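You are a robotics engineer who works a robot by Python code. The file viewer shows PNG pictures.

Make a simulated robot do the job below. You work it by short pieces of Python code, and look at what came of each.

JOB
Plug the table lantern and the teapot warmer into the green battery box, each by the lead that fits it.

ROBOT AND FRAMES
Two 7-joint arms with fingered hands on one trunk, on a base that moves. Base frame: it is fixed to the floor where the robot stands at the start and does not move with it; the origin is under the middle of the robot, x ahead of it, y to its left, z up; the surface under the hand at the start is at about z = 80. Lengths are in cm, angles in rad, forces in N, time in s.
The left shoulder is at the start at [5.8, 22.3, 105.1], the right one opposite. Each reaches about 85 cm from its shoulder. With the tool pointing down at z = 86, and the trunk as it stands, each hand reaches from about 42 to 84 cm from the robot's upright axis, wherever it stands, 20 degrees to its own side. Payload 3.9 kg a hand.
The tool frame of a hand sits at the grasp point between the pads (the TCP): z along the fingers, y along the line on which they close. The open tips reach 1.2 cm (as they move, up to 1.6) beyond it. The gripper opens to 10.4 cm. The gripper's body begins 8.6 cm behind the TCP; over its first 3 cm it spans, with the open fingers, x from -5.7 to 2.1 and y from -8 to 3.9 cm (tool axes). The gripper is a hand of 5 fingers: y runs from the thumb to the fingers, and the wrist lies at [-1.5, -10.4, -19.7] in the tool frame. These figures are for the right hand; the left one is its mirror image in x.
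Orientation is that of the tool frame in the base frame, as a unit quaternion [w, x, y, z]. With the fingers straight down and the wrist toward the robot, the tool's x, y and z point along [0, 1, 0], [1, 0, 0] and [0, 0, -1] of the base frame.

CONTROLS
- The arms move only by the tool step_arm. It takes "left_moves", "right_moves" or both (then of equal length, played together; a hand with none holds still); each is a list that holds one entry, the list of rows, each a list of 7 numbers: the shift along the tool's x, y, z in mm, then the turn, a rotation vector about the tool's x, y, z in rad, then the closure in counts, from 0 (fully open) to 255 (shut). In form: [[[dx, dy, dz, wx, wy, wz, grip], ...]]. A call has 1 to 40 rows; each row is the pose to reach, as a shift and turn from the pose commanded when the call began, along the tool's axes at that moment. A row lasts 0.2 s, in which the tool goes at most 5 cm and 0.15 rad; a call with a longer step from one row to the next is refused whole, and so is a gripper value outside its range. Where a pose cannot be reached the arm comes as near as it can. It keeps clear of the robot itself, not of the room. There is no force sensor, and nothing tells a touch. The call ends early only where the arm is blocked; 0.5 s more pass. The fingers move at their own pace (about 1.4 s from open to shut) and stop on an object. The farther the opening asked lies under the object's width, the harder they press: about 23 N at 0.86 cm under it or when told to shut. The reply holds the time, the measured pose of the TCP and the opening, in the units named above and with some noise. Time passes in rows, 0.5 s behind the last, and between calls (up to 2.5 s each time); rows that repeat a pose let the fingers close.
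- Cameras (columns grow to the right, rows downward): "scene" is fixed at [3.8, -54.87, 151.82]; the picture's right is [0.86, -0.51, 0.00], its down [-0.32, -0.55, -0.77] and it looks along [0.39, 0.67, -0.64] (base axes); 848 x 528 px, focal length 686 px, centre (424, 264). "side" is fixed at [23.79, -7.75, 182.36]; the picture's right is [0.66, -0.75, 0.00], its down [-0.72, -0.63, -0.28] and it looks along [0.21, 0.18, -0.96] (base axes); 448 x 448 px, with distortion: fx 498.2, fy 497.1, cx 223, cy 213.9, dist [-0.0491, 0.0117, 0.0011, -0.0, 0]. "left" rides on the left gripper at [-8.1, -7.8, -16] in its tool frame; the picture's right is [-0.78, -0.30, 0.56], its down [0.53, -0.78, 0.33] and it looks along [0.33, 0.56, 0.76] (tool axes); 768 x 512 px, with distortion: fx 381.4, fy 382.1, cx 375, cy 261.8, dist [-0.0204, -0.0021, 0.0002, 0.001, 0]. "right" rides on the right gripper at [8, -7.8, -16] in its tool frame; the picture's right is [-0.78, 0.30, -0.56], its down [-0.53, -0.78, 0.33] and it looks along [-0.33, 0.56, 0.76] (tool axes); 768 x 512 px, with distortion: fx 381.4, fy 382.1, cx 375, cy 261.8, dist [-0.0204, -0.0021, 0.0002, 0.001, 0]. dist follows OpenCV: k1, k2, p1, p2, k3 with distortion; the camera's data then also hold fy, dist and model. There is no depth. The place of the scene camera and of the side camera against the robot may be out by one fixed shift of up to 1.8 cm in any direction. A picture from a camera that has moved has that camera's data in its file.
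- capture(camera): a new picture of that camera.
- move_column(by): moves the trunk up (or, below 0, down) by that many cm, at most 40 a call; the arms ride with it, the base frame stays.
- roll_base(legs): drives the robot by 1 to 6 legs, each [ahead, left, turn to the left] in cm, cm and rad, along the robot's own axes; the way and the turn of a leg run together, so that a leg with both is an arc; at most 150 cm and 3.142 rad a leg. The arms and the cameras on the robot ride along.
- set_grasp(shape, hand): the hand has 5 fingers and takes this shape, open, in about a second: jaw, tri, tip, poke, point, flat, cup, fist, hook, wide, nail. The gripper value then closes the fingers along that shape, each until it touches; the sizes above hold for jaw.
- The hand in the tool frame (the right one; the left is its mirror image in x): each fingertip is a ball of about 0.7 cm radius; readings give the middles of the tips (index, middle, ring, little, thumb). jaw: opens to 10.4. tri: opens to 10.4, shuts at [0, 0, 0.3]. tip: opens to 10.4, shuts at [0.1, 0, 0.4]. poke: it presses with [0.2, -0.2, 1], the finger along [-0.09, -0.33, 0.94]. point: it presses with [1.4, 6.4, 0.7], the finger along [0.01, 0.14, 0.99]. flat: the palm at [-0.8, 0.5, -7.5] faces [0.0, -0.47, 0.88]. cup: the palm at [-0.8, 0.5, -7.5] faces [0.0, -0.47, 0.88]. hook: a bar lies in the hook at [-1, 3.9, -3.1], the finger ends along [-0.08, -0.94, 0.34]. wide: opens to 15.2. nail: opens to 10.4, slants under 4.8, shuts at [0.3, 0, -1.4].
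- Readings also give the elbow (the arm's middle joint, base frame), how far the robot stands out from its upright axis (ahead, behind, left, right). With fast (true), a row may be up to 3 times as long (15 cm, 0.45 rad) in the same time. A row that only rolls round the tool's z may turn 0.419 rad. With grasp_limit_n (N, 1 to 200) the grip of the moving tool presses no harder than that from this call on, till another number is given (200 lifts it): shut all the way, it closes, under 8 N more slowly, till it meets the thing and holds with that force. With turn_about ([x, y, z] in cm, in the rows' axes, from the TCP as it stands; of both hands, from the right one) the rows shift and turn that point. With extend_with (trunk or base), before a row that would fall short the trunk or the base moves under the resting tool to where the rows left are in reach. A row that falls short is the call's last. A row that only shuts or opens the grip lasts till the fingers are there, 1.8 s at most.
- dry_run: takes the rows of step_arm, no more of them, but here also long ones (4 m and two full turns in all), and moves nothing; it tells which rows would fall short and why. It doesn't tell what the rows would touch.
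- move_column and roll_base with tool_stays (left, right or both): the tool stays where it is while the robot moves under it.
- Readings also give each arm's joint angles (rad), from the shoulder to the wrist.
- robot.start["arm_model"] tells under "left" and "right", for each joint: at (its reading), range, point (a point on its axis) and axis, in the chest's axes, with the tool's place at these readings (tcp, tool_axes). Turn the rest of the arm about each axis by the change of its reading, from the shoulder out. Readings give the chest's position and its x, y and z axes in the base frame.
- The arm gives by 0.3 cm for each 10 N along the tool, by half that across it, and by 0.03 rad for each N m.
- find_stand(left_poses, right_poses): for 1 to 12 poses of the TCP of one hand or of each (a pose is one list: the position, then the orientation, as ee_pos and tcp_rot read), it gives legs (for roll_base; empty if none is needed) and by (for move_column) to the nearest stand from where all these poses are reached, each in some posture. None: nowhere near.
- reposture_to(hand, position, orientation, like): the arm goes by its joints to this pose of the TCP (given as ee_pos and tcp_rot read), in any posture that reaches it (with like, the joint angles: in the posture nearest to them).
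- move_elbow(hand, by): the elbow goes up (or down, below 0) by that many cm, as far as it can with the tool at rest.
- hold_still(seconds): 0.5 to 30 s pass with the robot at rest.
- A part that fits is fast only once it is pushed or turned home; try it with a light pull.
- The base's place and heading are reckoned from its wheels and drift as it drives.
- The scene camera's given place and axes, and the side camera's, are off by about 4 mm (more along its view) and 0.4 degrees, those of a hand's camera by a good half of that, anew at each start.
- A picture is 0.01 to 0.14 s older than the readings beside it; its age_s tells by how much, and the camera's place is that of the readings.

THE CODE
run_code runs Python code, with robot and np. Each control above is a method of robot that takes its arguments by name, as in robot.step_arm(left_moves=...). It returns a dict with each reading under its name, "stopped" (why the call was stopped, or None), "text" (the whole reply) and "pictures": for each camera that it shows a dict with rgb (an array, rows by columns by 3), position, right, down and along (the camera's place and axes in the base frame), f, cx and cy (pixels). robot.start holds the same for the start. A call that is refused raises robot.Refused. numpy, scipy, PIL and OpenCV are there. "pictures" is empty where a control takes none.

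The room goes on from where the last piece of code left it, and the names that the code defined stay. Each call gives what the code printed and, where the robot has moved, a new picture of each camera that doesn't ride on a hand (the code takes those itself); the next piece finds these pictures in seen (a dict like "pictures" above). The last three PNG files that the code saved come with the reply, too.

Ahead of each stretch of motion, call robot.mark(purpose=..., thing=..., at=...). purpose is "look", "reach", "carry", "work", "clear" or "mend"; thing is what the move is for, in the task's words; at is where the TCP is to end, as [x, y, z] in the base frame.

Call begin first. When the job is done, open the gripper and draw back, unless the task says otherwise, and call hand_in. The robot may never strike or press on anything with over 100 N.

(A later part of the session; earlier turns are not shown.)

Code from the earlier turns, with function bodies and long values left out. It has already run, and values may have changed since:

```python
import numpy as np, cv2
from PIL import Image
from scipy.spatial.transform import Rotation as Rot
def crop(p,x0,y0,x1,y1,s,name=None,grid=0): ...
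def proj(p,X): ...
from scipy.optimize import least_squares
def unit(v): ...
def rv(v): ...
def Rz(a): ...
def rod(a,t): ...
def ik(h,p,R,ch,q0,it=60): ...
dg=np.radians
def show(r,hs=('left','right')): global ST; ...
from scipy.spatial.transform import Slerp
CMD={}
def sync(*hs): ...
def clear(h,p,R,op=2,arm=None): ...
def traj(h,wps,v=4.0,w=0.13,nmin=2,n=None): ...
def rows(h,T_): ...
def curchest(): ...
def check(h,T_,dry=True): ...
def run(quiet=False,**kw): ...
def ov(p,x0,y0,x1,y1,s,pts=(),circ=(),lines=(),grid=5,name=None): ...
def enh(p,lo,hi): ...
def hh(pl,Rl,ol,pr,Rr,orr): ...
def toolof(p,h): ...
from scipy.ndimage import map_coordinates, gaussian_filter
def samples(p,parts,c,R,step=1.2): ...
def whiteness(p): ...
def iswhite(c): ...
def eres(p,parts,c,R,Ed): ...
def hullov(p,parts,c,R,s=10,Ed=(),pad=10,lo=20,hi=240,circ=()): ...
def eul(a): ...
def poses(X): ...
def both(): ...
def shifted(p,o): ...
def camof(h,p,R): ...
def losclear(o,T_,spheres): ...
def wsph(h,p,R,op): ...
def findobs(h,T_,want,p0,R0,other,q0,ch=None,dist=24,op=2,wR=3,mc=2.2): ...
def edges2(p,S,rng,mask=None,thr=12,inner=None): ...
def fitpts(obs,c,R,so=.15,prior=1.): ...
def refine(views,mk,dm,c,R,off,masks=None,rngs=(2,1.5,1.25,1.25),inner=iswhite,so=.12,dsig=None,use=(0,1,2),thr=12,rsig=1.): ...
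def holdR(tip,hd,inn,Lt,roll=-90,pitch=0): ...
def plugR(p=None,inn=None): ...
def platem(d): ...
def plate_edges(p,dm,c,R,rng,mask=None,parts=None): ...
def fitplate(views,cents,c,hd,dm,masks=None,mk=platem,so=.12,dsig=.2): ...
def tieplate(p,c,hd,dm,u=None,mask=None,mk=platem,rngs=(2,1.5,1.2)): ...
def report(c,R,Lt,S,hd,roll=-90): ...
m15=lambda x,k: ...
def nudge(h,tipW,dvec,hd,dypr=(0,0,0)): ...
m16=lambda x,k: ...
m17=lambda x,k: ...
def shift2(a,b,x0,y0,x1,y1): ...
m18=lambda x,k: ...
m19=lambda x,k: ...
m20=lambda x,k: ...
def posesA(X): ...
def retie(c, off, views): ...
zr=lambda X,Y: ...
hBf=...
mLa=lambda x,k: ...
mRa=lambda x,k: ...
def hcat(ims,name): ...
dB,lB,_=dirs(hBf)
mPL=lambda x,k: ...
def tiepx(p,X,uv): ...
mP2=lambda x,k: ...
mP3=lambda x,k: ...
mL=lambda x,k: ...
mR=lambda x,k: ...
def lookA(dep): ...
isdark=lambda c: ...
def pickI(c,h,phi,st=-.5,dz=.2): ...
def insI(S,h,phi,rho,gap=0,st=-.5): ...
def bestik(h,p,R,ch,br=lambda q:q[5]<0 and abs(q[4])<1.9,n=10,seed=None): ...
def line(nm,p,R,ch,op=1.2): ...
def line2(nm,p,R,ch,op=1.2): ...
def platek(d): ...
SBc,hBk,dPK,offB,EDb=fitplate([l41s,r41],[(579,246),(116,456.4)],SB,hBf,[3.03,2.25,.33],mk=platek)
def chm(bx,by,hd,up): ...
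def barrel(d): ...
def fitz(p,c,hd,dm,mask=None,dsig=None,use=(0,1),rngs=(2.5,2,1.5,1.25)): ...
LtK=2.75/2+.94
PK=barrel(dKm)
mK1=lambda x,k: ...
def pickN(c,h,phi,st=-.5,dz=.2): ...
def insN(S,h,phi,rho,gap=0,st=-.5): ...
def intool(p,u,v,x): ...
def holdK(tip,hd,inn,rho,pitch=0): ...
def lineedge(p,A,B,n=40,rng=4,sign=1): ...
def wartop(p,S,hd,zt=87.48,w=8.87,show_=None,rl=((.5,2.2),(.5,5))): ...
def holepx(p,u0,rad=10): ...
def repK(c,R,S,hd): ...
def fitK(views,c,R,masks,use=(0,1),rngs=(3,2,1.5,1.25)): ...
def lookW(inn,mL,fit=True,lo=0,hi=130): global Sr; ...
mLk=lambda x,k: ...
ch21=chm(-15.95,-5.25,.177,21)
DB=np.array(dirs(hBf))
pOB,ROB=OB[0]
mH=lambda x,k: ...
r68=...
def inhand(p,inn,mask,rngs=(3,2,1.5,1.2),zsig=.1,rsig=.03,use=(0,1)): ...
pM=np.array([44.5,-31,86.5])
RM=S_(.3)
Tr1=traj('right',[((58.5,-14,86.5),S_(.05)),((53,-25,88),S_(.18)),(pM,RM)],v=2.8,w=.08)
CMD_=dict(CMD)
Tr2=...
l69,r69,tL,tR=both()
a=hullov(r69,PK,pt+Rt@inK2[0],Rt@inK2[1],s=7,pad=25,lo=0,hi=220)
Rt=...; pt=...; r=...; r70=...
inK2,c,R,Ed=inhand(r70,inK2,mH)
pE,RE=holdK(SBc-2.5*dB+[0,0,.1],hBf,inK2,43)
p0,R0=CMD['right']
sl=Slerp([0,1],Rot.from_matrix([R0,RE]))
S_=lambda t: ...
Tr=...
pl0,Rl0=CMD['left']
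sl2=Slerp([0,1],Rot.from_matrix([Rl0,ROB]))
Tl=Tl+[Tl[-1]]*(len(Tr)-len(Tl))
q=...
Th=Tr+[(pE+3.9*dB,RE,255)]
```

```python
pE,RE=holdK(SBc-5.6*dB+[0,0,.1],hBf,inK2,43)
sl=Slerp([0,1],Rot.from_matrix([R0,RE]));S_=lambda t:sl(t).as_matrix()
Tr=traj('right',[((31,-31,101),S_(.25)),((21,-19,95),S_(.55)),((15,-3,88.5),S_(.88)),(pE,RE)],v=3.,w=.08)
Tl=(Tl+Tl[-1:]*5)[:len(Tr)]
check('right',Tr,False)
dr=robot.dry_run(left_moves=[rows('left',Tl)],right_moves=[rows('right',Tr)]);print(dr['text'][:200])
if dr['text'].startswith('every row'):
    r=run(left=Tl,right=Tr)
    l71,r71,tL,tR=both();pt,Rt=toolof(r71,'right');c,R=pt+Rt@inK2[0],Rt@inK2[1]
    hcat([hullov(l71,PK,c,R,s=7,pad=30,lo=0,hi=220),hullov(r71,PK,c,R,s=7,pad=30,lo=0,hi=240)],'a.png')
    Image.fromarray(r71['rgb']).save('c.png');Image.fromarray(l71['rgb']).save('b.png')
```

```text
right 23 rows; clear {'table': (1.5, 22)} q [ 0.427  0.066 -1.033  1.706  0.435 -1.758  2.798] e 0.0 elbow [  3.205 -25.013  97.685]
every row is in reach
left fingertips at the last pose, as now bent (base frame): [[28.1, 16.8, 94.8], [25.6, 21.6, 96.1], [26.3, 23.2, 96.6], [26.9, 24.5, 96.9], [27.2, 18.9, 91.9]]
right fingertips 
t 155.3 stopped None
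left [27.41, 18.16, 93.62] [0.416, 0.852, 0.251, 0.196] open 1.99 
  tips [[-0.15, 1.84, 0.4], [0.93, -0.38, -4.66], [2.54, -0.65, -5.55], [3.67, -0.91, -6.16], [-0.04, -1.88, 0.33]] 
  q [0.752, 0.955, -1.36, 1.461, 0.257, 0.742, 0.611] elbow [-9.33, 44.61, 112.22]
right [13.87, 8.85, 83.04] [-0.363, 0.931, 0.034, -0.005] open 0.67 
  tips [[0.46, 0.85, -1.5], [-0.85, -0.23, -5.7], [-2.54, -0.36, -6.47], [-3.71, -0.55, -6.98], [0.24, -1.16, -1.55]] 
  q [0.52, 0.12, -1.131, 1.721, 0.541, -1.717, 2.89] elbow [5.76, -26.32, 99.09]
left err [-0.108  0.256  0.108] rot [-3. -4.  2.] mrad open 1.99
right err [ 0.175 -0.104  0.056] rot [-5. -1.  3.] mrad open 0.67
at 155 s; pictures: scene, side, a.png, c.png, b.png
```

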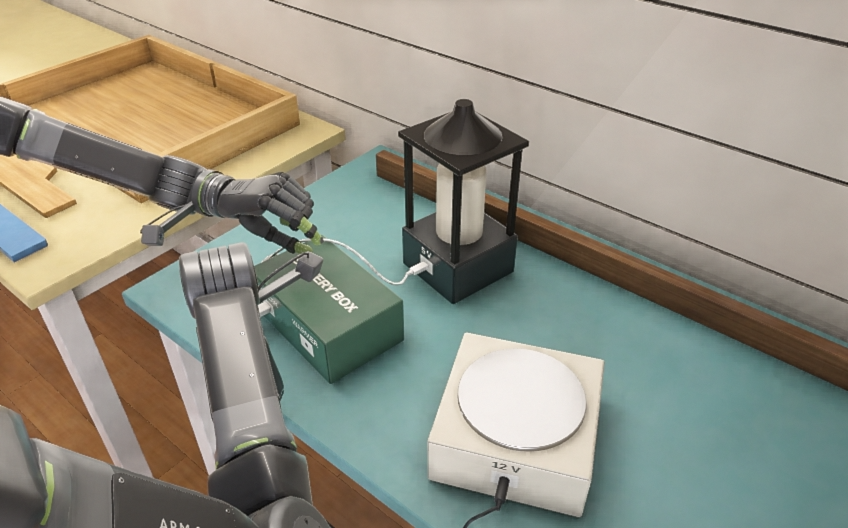

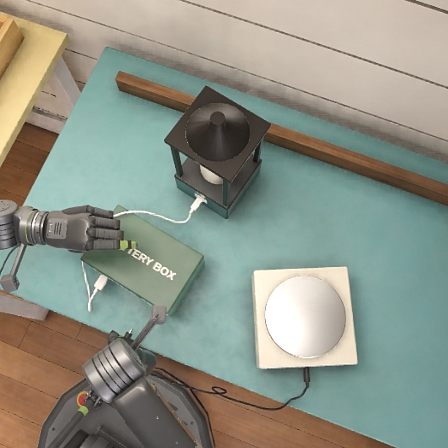

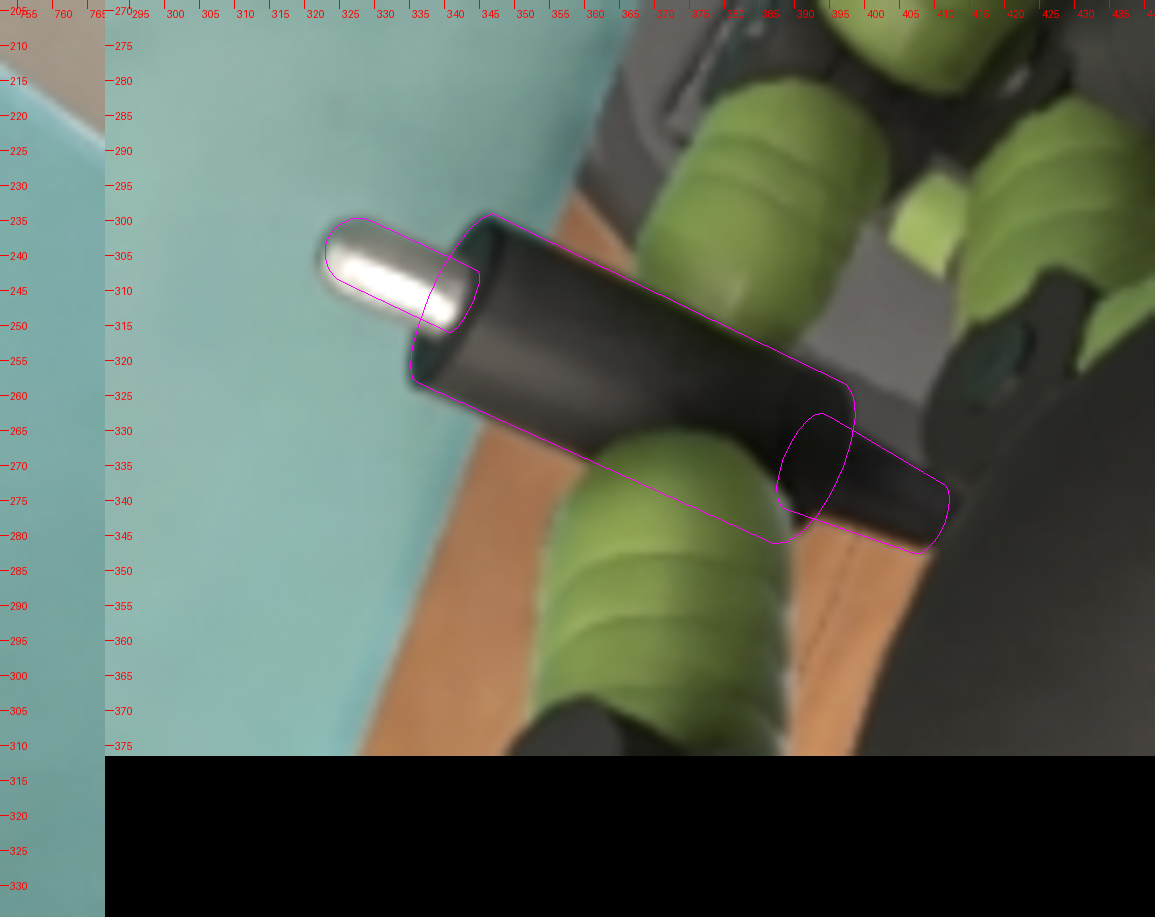

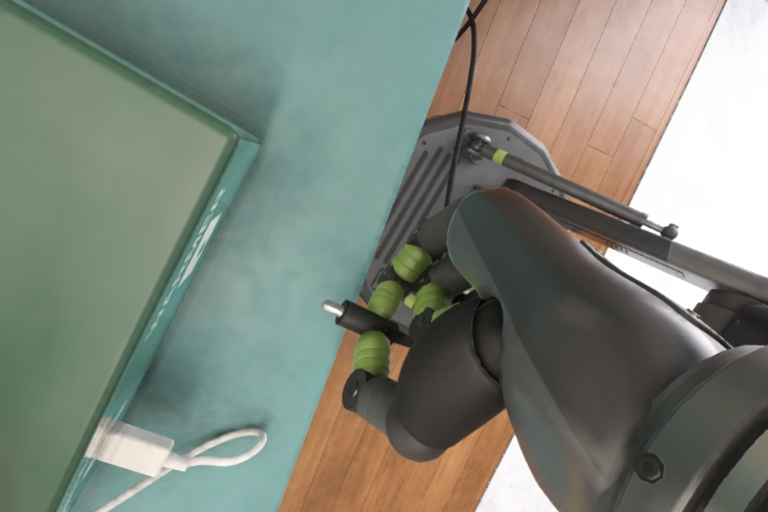

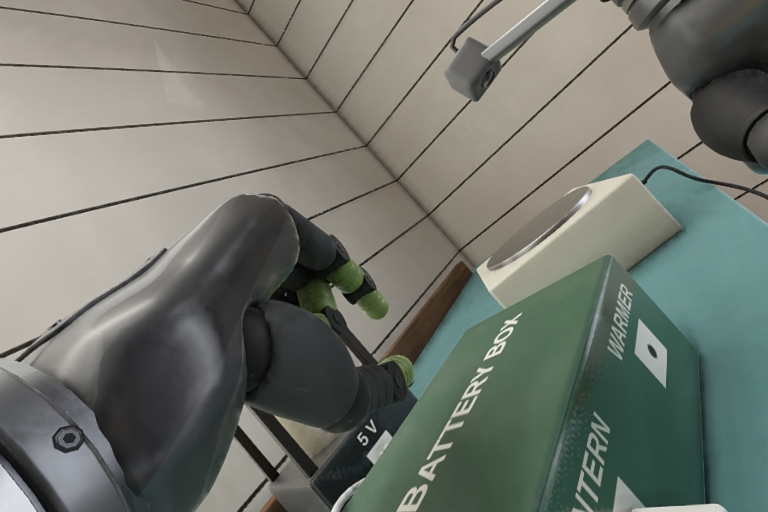

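```python
l71s,EdL=tieplate(l71,SBc,hBf,dPK,u=(652,351),mk=platek);print('left tie',l71s['position']-l71['position'])
a=ov(enh(r71,20,230),150,110,280,300,8,pts=[SBc],lines=[SBc+np.array([[0,1.517,1.13],[0,1.517,-1.13],[0,-1.517,-1.13],[0,-1.517,1.13],[0,1.517,1.13]])@DB])
b=hullov(l71s,platek(dPK),SBc,Rz(dg(hBf)),s=12,pad=12,Ed=EdL)
hcat([a,b],'a.png')
print((r71['position']-SBc)@DB.T)
```

```text
left tie [-0.132 -0.045 -0.07 ]
[-1.369 -5.184 16.396]
at 155 s; pictures: a.png
```

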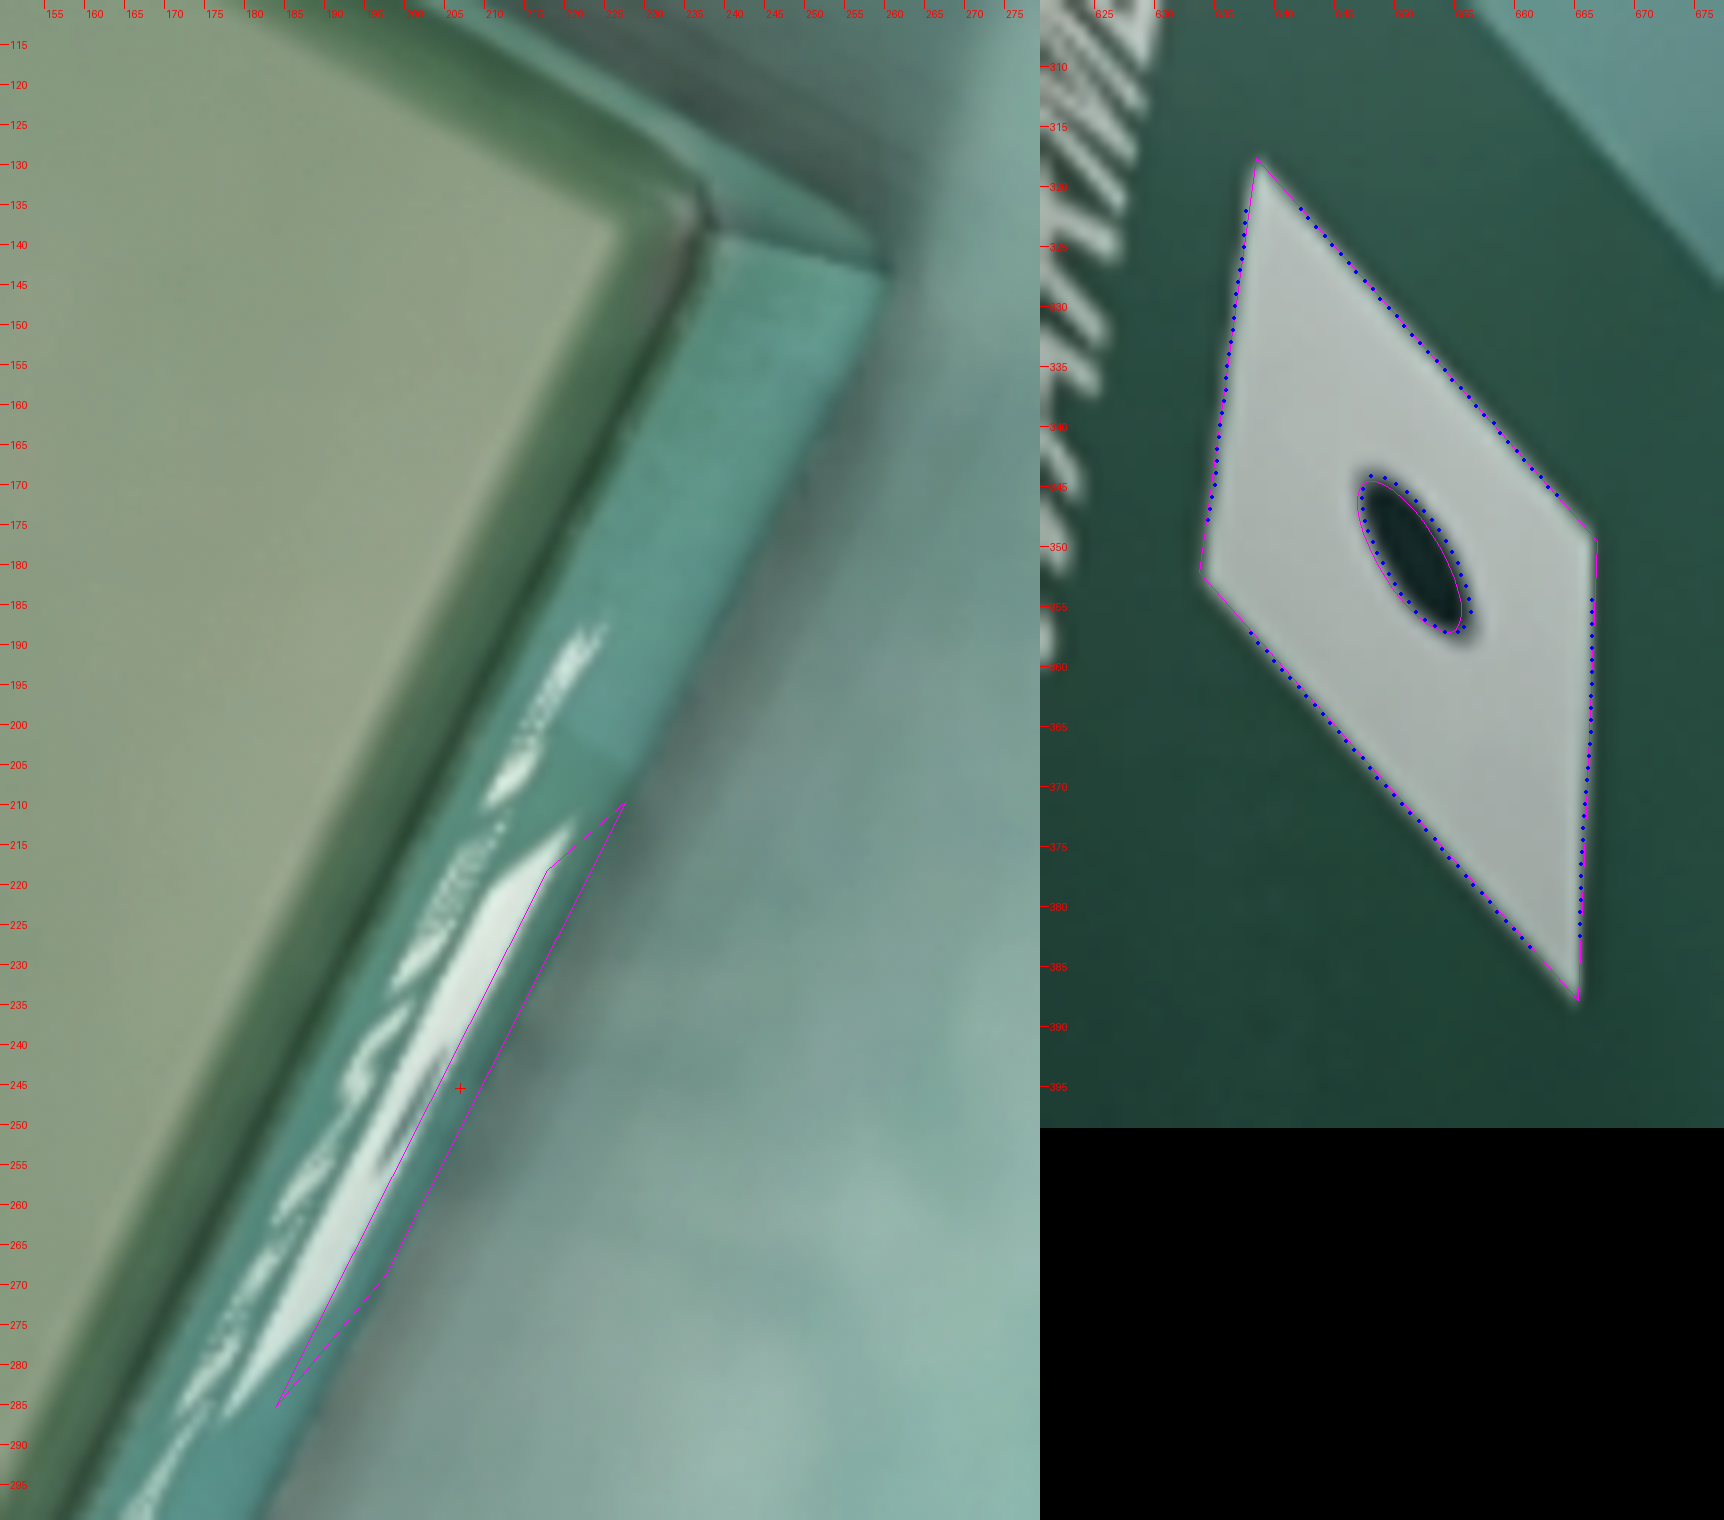

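```python
r71s,EdR=tieplate(r71,SBc,hBf,dPK,u=(200.7,248),mk=lambda d:platek(d)[:1],rngs=(1.5,1.2,1.2));print('right tie',(r71s['position']-r71['position'])@DB.T,proj(r71s,SBc))
def stepedge(p,A,B,n,rng,dirn):
    # outer boundary of the light top face: brightness falls along dirn
    F=p['rgb'].astype(float).mean(2);out=[]
    for X in A+np.linspace(0,1,n)[:,None]*(B-A):
        ts=np.arange(-rng,rng+1e-6,.01);U=proj(p,X+ts[:,None]*dirn)
        if U.min()<2 or U[:,1].max()>509 or U[:,0].max()>765: continue
        f=gaussian_filter(map_coordinates(F,[U[:,1],U[:,0]],order=1),2);hi=np.median(f[:8]);lo=f.min();th=hi-.3*(hi-lo)
        k=np.argmax(f<th)
        if hi-lo>15 and k>3: out.append(X+(ts[k-1]+.01*(f[k-1]-th)/(f[k-1]-f[k]))*dirn)
    return np.array(out)
def boxtop(p,a0=.33,l0=-4.4,zt=87.83):
    W=lambda a,l:np.r_[(SBc+a*DB[0]+l*DB[1])[:2],zt]
    for rng in(.6,.3):
        F_=stepedge(p,W(a0,-3.6),W(a0,3.6),50,rng,-DB[0]);R_=stepedge(p,W(1,l0),W(5,l0),40,rng,-DB[1])
        f=(F_-SBc)@DB.T;g=(R_-SBc)@DB.T;a0=np.median(f[:,0]);l0=np.median(g[:,1])
    pf=np.polyfit(f[:,1],f[:,0],1);pg=np.polyfit(g[:,0],g[:,1],1)
    print('box top front %.3f right %.3f'%(pf[1],pg[1]),'slopes deg',np.degrees([-pf[0],pg[0]]),len(f),len(g),'sd',np.std(f[:,0]-np.polyval(pf,f[:,1])).round(3),np.std(g[:,1]-np.polyval(pg,g[:,0])).round(3));return np.array([pf[1],np.polyval(pg,1.),0]),np.r_[F_,R_]
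refB,X=boxtop(r71s)
ov(enh(r71s,20,230),60,20,280,340,5,pts=X[::3],lines=[SBc+np.array([[0,1.517,1.13],[0,1.517,-1.13],[0,-1.517,-1.13],[0,-1.517,1.13],[0,1.517,1.13]])@DB],name='a.png',grid=20)
inK2,c,R,Ed=inhand(r71,inK2,lambda x,k:(x[0]<358 or (x[0]<365 and x[1]<312) or (391<x[0]<408 and x[1]>338)))
c=c+r71s['position']-r71['position'];e,yp=repK(c,R,SBc,hBf)
```

```text
right tie [-0.185 -0.184 -0.078] [[200.344 247.805]]
box top front 0.332 right -4.694 slopes deg [-0.067 -0.151] 50 40 sd 0.004 0.004
in hand [ 0.85  -0.212 -1.287] axis [ 0.991 -0.092  0.094] phi 5.4 65
tip ahead,left,up [-5.621 -0.175  0.274] yaw,pitch(down+) [ 1.    -0.373]
at 155 s; pictures: a.png
```

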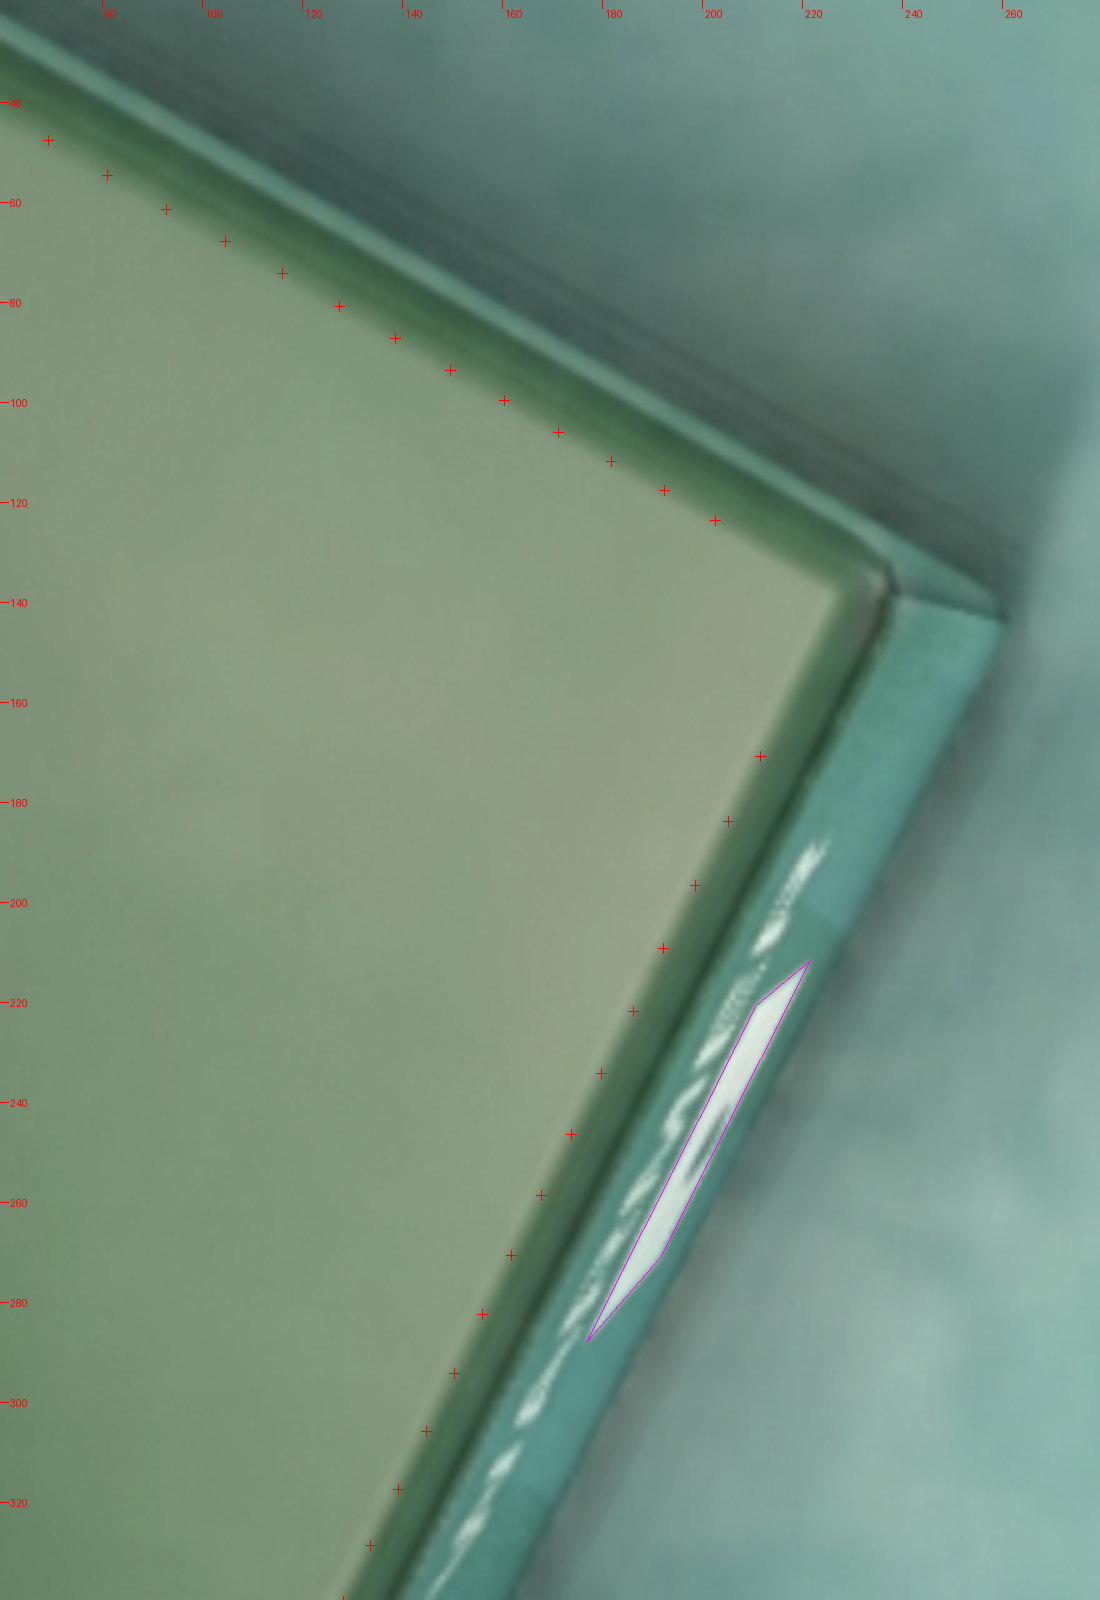

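```python
p,Rn=nudge('right',c+LtK*R[:,0],[5.12,.175,-.22],hBf,(-1,.3,0))
robot.mark(purpose='carry',thing='black plug into the WARMER socket of the battery box',at=list(p))
Tr=traj('right',[(p,Rn,255)],n=6);check('right',Tr)
r=run(right=Tr)
hcB=SBc+np.c_[np.zeros(33),.325*np.cos(np.arange(33)*np.pi/16),.325*np.sin(np.arange(33)*np.pi/16)]@DB
def lookB(inn,mPl=None):
    l,r,tL,tR=both();pt,Rt=toolof(r,'right')
    o,X=boxtop(r,.332-.18,-4.7+.18);o=(o-refB)@DB;rs=shifted(r,o);print('right tie',-o@DB.T)
    ls,Ed=tieplate(shifted(l,l71['position']-l71s['position']),SBc,hBf,dPK,mask=mPl,mk=lambda d:platek(d)[:1],rngs=(3,2,1.5,1.2));print('left tie',ls['position']-l['position'],len(Ed))
    c,R=pt+Rt@inn[0]-o,Rt@inn[1];print('by hand:',end=' ');repK(c,R,SBc,hBf)
    hcat([hullov(ls,PK+[(hcB-c)@R],c,R,s=8,pad=22,lo=0,hi=170,Ed=Ed),hullov(rs,PK,c,R,s=8,pad=14,lo=0,hi=200)],'a.png')
    return l,r,ls,rs,c,R,o
l72,r72,l72s,r72s,c,R,o72=lookB(inK2,lambda x,k:x[0]<650 or x[1]>362)
Image.fromarray(r72['rgb']).save('c.png');Image.fromarray(l72['rgb']).save('b.png')
```

```text
right 6 rows; clear {'box': (2.9, 5), 'table': (1.3, 5)} q [ 0.596  0.073 -1.081  1.539  0.587 -1.658  2.81 ] e 0.0 elbow [  7.714 -24.216 100.412]
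every row is in reach
right fingertips at the last pose, as now bent (base frame): [[19.4, 8.6, 83.2], [18.1, 6.4, 87.2], [16.5, 6.0, 87.8], [15.3, 5.6, 88.2], [19.1, 10.0, 84.8]]
t 156.8 stopped None
right [18.76, 10.2, 82.89] [-0.364, 0.931, 0.02, -0.005] open 0.63 
  tips [[0.46, 0.85, -1.5], [-0.97, -0.23, -5.9], [-2.54, -0.36, -6.47], [-3.64, -0.49, -7.04], [0.2, -1.2, -1.53]] 
  q [0.59, 0.07, -1.065, 1.545, 0.581, -1.672, 2.805] elbow [7.92, -24.04, 100.35]
right err [0.058 0.103 0.11 ] rot [-2.  4. -5.] mrad open 0.63
box top front 0.600 right -4.512 slopes deg [-0.181 -0.319] 50 40 sd 0.003 0.004
right tie [-0.268 -0.179  0.   ]
left tie [-0.138 -0.056 -0.059] 97
by hand: tip ahead,left,up [-0.462  0.037  0.049] yaw,pitch(down+) [-0.361  0.26 ]
at 157 s; pictures: scene, side, a.png, c.png, b.png
```

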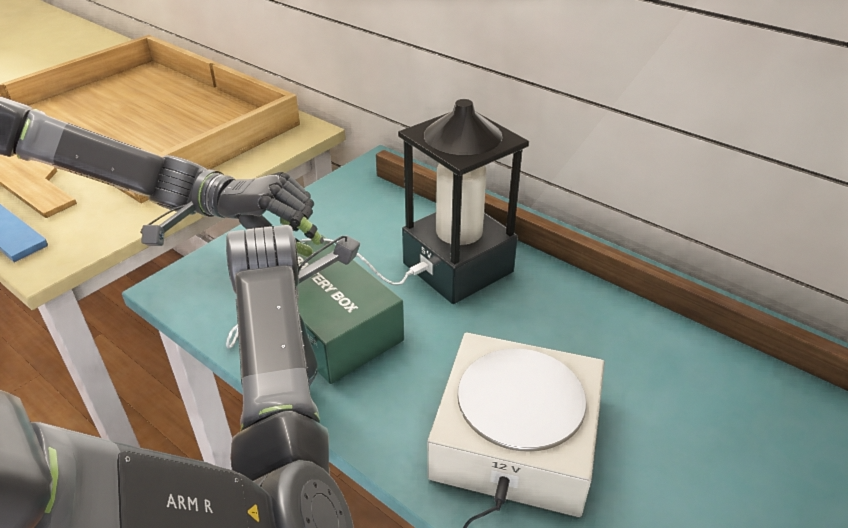

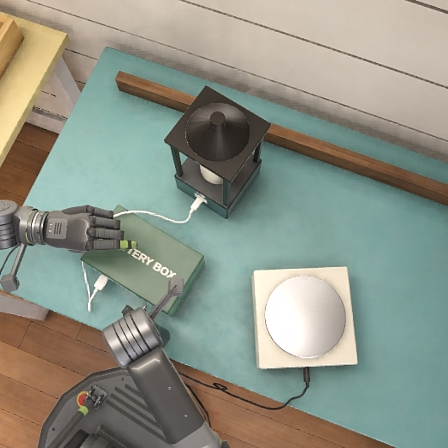

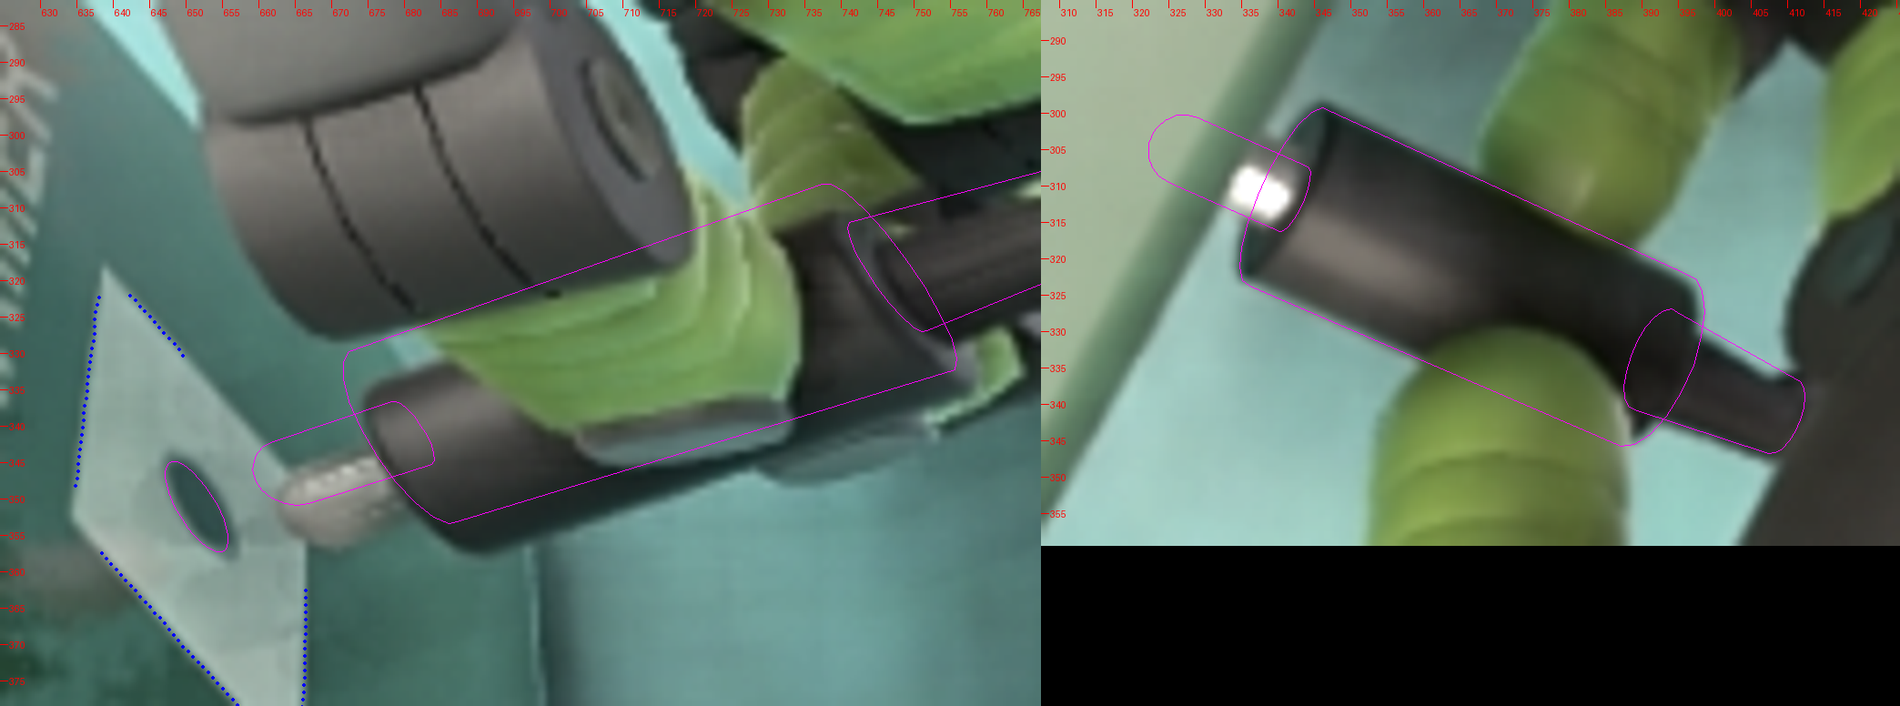

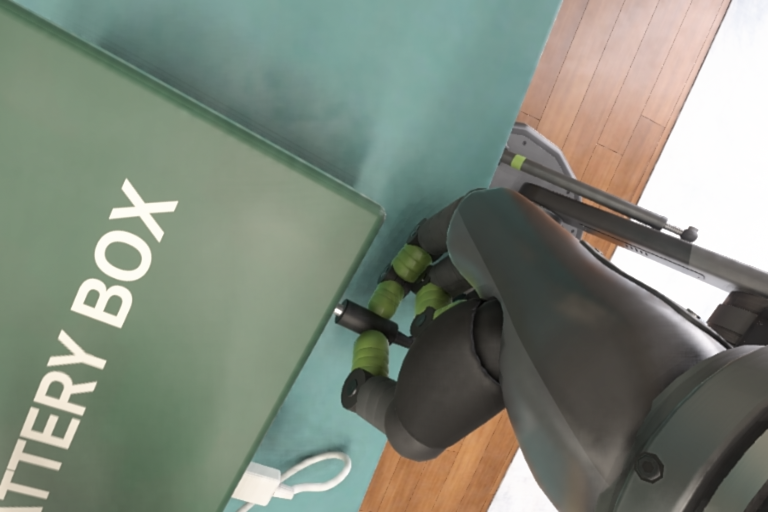

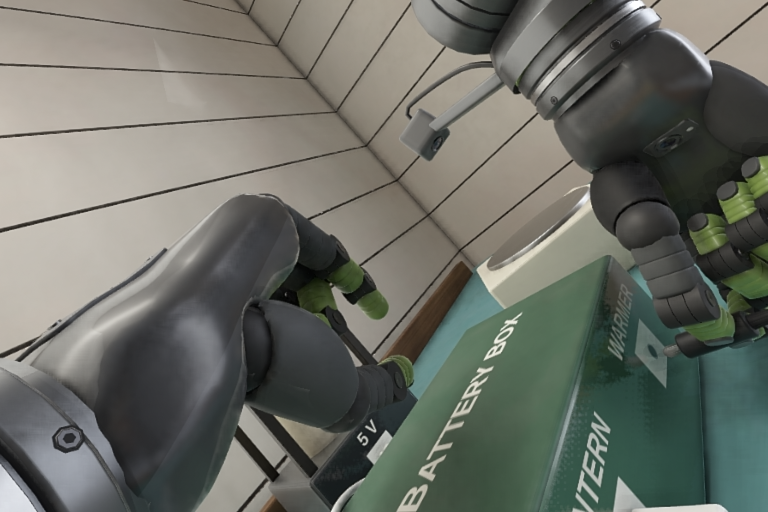

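```python
mLb=lambda x,k:(k==0 and (x[0]<686 or (x[1]>346 and x[0]<722))) or (k==1 and 752<x[0]<765 and x[1]<318)
mRb=lambda x,k:(x[0]<358 and not(x[0]<342 and 303<x[1]<316)) or (x[0]<365 and x[1]<312 and x[0]>342) or (391<x[0]<406)
c,R,ED=fitK([l72s,r72s],c+np.array([-.05,.08,-.28])@DB,R,[mLb,mRb])
e,yp=repK(c,R,SBc,hBf)
hcat([hullov(l72s,PK+[(hcB-c)@R],c,R,s=8,pad=10,lo=0,hi=170,Ed=ED[0]),hullov(r72s,PK,c,R,s=8,pad=10,lo=0,hi=200,Ed=ED[1])],'a.png')
pt,Rt=toolof(r72,'right');inK3=(Rt.T@(c+o72-pt),Rt.T@R);print(inK3[0],inK3[1][:,0])
```

```text
fitK n [58, 80] med 0.18
tip ahead,left,up [-0.478  0.08  -0.25 ] yaw,pitch(down+) [-0.906  2.904]
[ 0.828 -0.128 -1.103] [ 0.991 -0.053  0.122]
at 157 s; pictures: a.png
```

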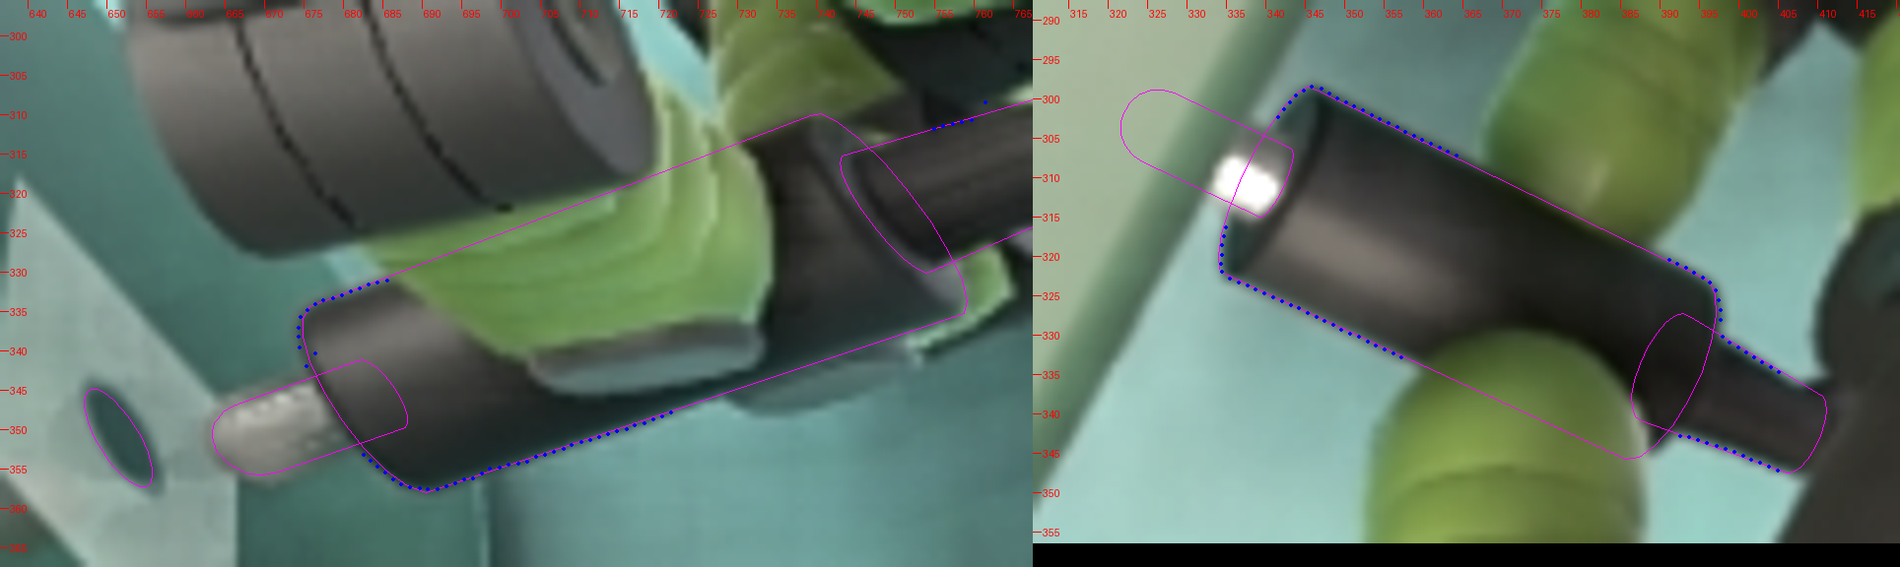

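```python
p,Rn=nudge('right',c+LtK*R[:,0],[.40,-.08,.25],hBf,(.9,-2.5,0))
r=run(right=traj('right',[(p,Rn,255)],n=3),grasp_limit_n=22)
mPb=lambda x,k:(x[0]<644 and x[1]>325) or x[1]>366
l73,r73,l73s,r73s,c,R,o73=lookB(inK3,mPb)
mLb=lambda x,k:(k==0 and (x[0]<674 or (x[1]>346 and x[0]<710))) or (k==1 and 742<x[0]<758 and x[1]<320)
mRb=lambda x,k:(346<x[0]<358) or (x[0]<365 and x[1]<312 and x[0]>349) or (391<x[0]<406)
c,R,ED=fitK([l73s,r73s],c,R,[mLb,mRb])
e,yp=repK(c,R,SBc,hBf)
hcat([hullov(l73s,PK+[(hcB-c)@R],c,R,s=8,pad=10,lo=0,hi=170,Ed=ED[0]),hullov(r73s,PK,c,R,s=8,pad=10,lo=0,hi=200,Ed=ED[1])],'a.png')
crop(enh(l73,0,170),630,320,700,375,20,'b.png')
pt,Rt=toolof(r73,'right');inK4=(Rt.T@(c+o73-pt),Rt.T@R);print(inK4[0],inK4[1][:,0])
```

```text
t 157.8 stopped None
right [19.38, 10.0, 82.95] [-0.368, 0.929, 0.038, 0.014] open 0.58 
  tips [[0.51, 0.92, -1.43], [-0.97, -0.23, -5.9], [-2.54, -0.36, -6.47], [-3.73, -0.48, -7.0], [0.36, -1.1, -1.62]] 
  q [0.588, 0.084, -1.082, 1.562, 0.548, -1.644, 2.793] elbow [7.68, -24.43, 99.96]
right err [ 0.234 -0.049  0.051] rot [-0. -1. -1.] mrad open 0.58
box top front 0.498 right -4.433 slopes deg [-0.149 -0.375] 50 40 sd 0.006 0.006
right tie [-0.166 -0.257  0.   ]
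left tie [-0.135 -0.053 -0.06 ] 76
by hand: tip ahead,left,up [-0.088  0.024 -0.241] yaw,pitch(down+) [0.263 0.098]
fitK n [27, 57] med 0.22
tip ahead,left,up [-0.027  0.042 -0.257] yaw,pitch(down+) [1.36  1.199]
[ 0.894 -0.132 -1.134] [ 0.987 -0.054  0.149]
at 158 s; pictures: scene, side, a.png, b.png
```

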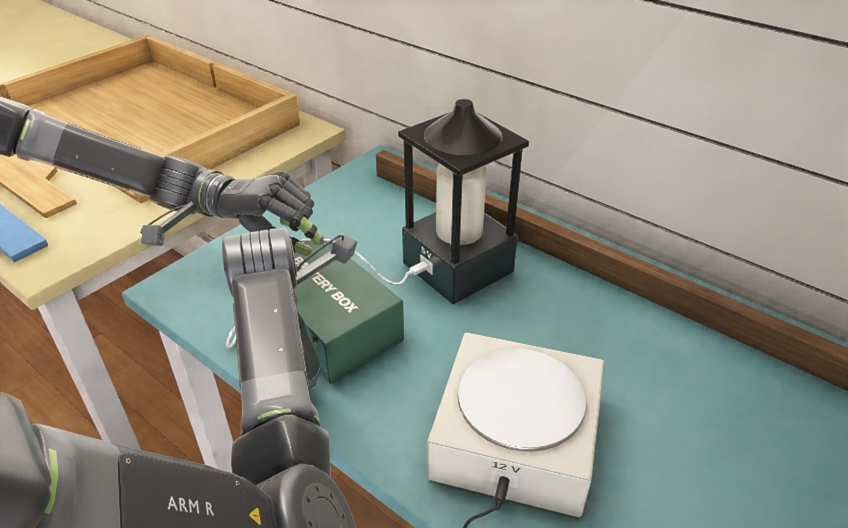

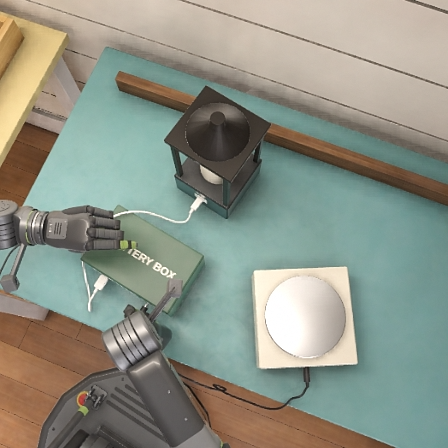

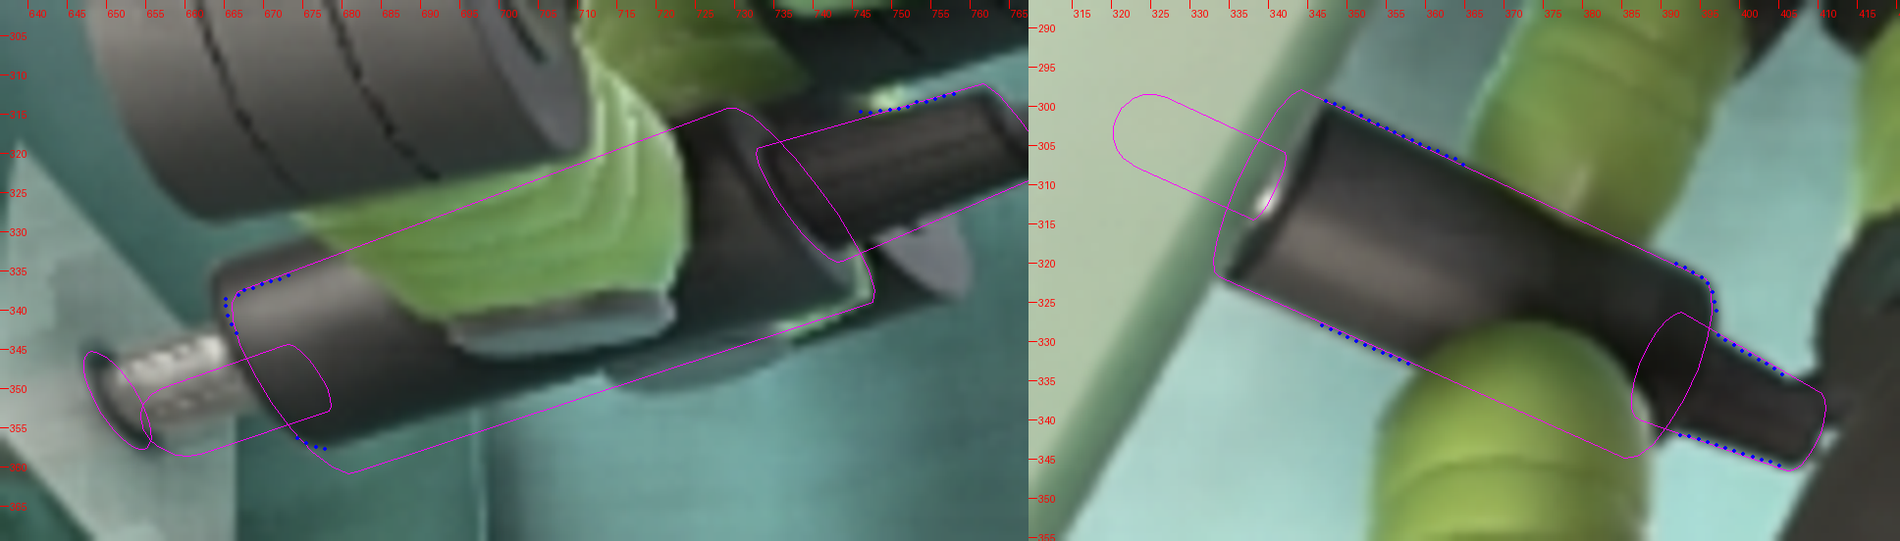

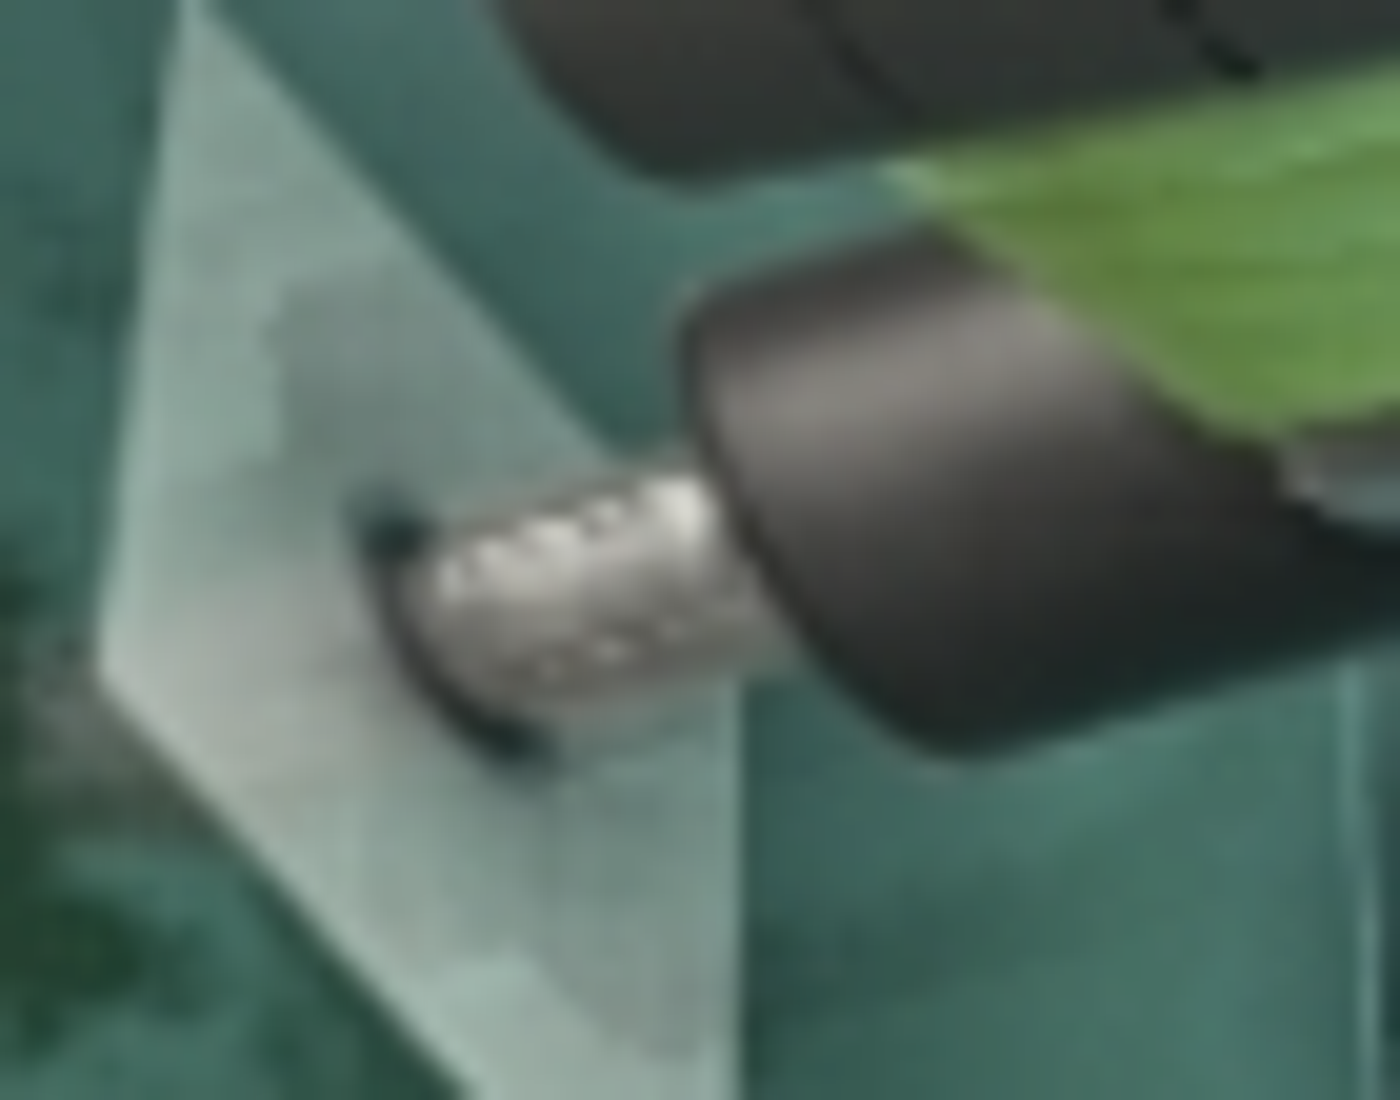

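```python
c,R,ED=fitK([l73s,r73s],c+np.array([0,-.05,.24])@DB,R,[mLb,mRb],rngs=(2,1.5,1.25,1.25))
e,yp=repK(c,R,SBc,hBf)
hcat([hullov(l73s,PK+[(hcB-c)@R],c,R,s=8,pad=10,lo=0,hi=170,Ed=ED[0]),hullov(r73s,PK,c,R,s=8,pad=10,lo=0,hi=200,Ed=ED[1])],'a.png')
pt,Rt=toolof(r73,'right');inK4=(Rt.T@(c+o73-pt),Rt.T@R);print(inK4[0],inK4[1][:,0])
```

```text
fitK n [60, 57] med 0.16
tip ahead,left,up [ 0.009 -0.013 -0.074] yaw,pitch(down+) [1.082 0.183]
[ 0.942 -0.198 -1.263] [ 0.989 -0.063  0.133]
at 158 s; pictures: a.png
```

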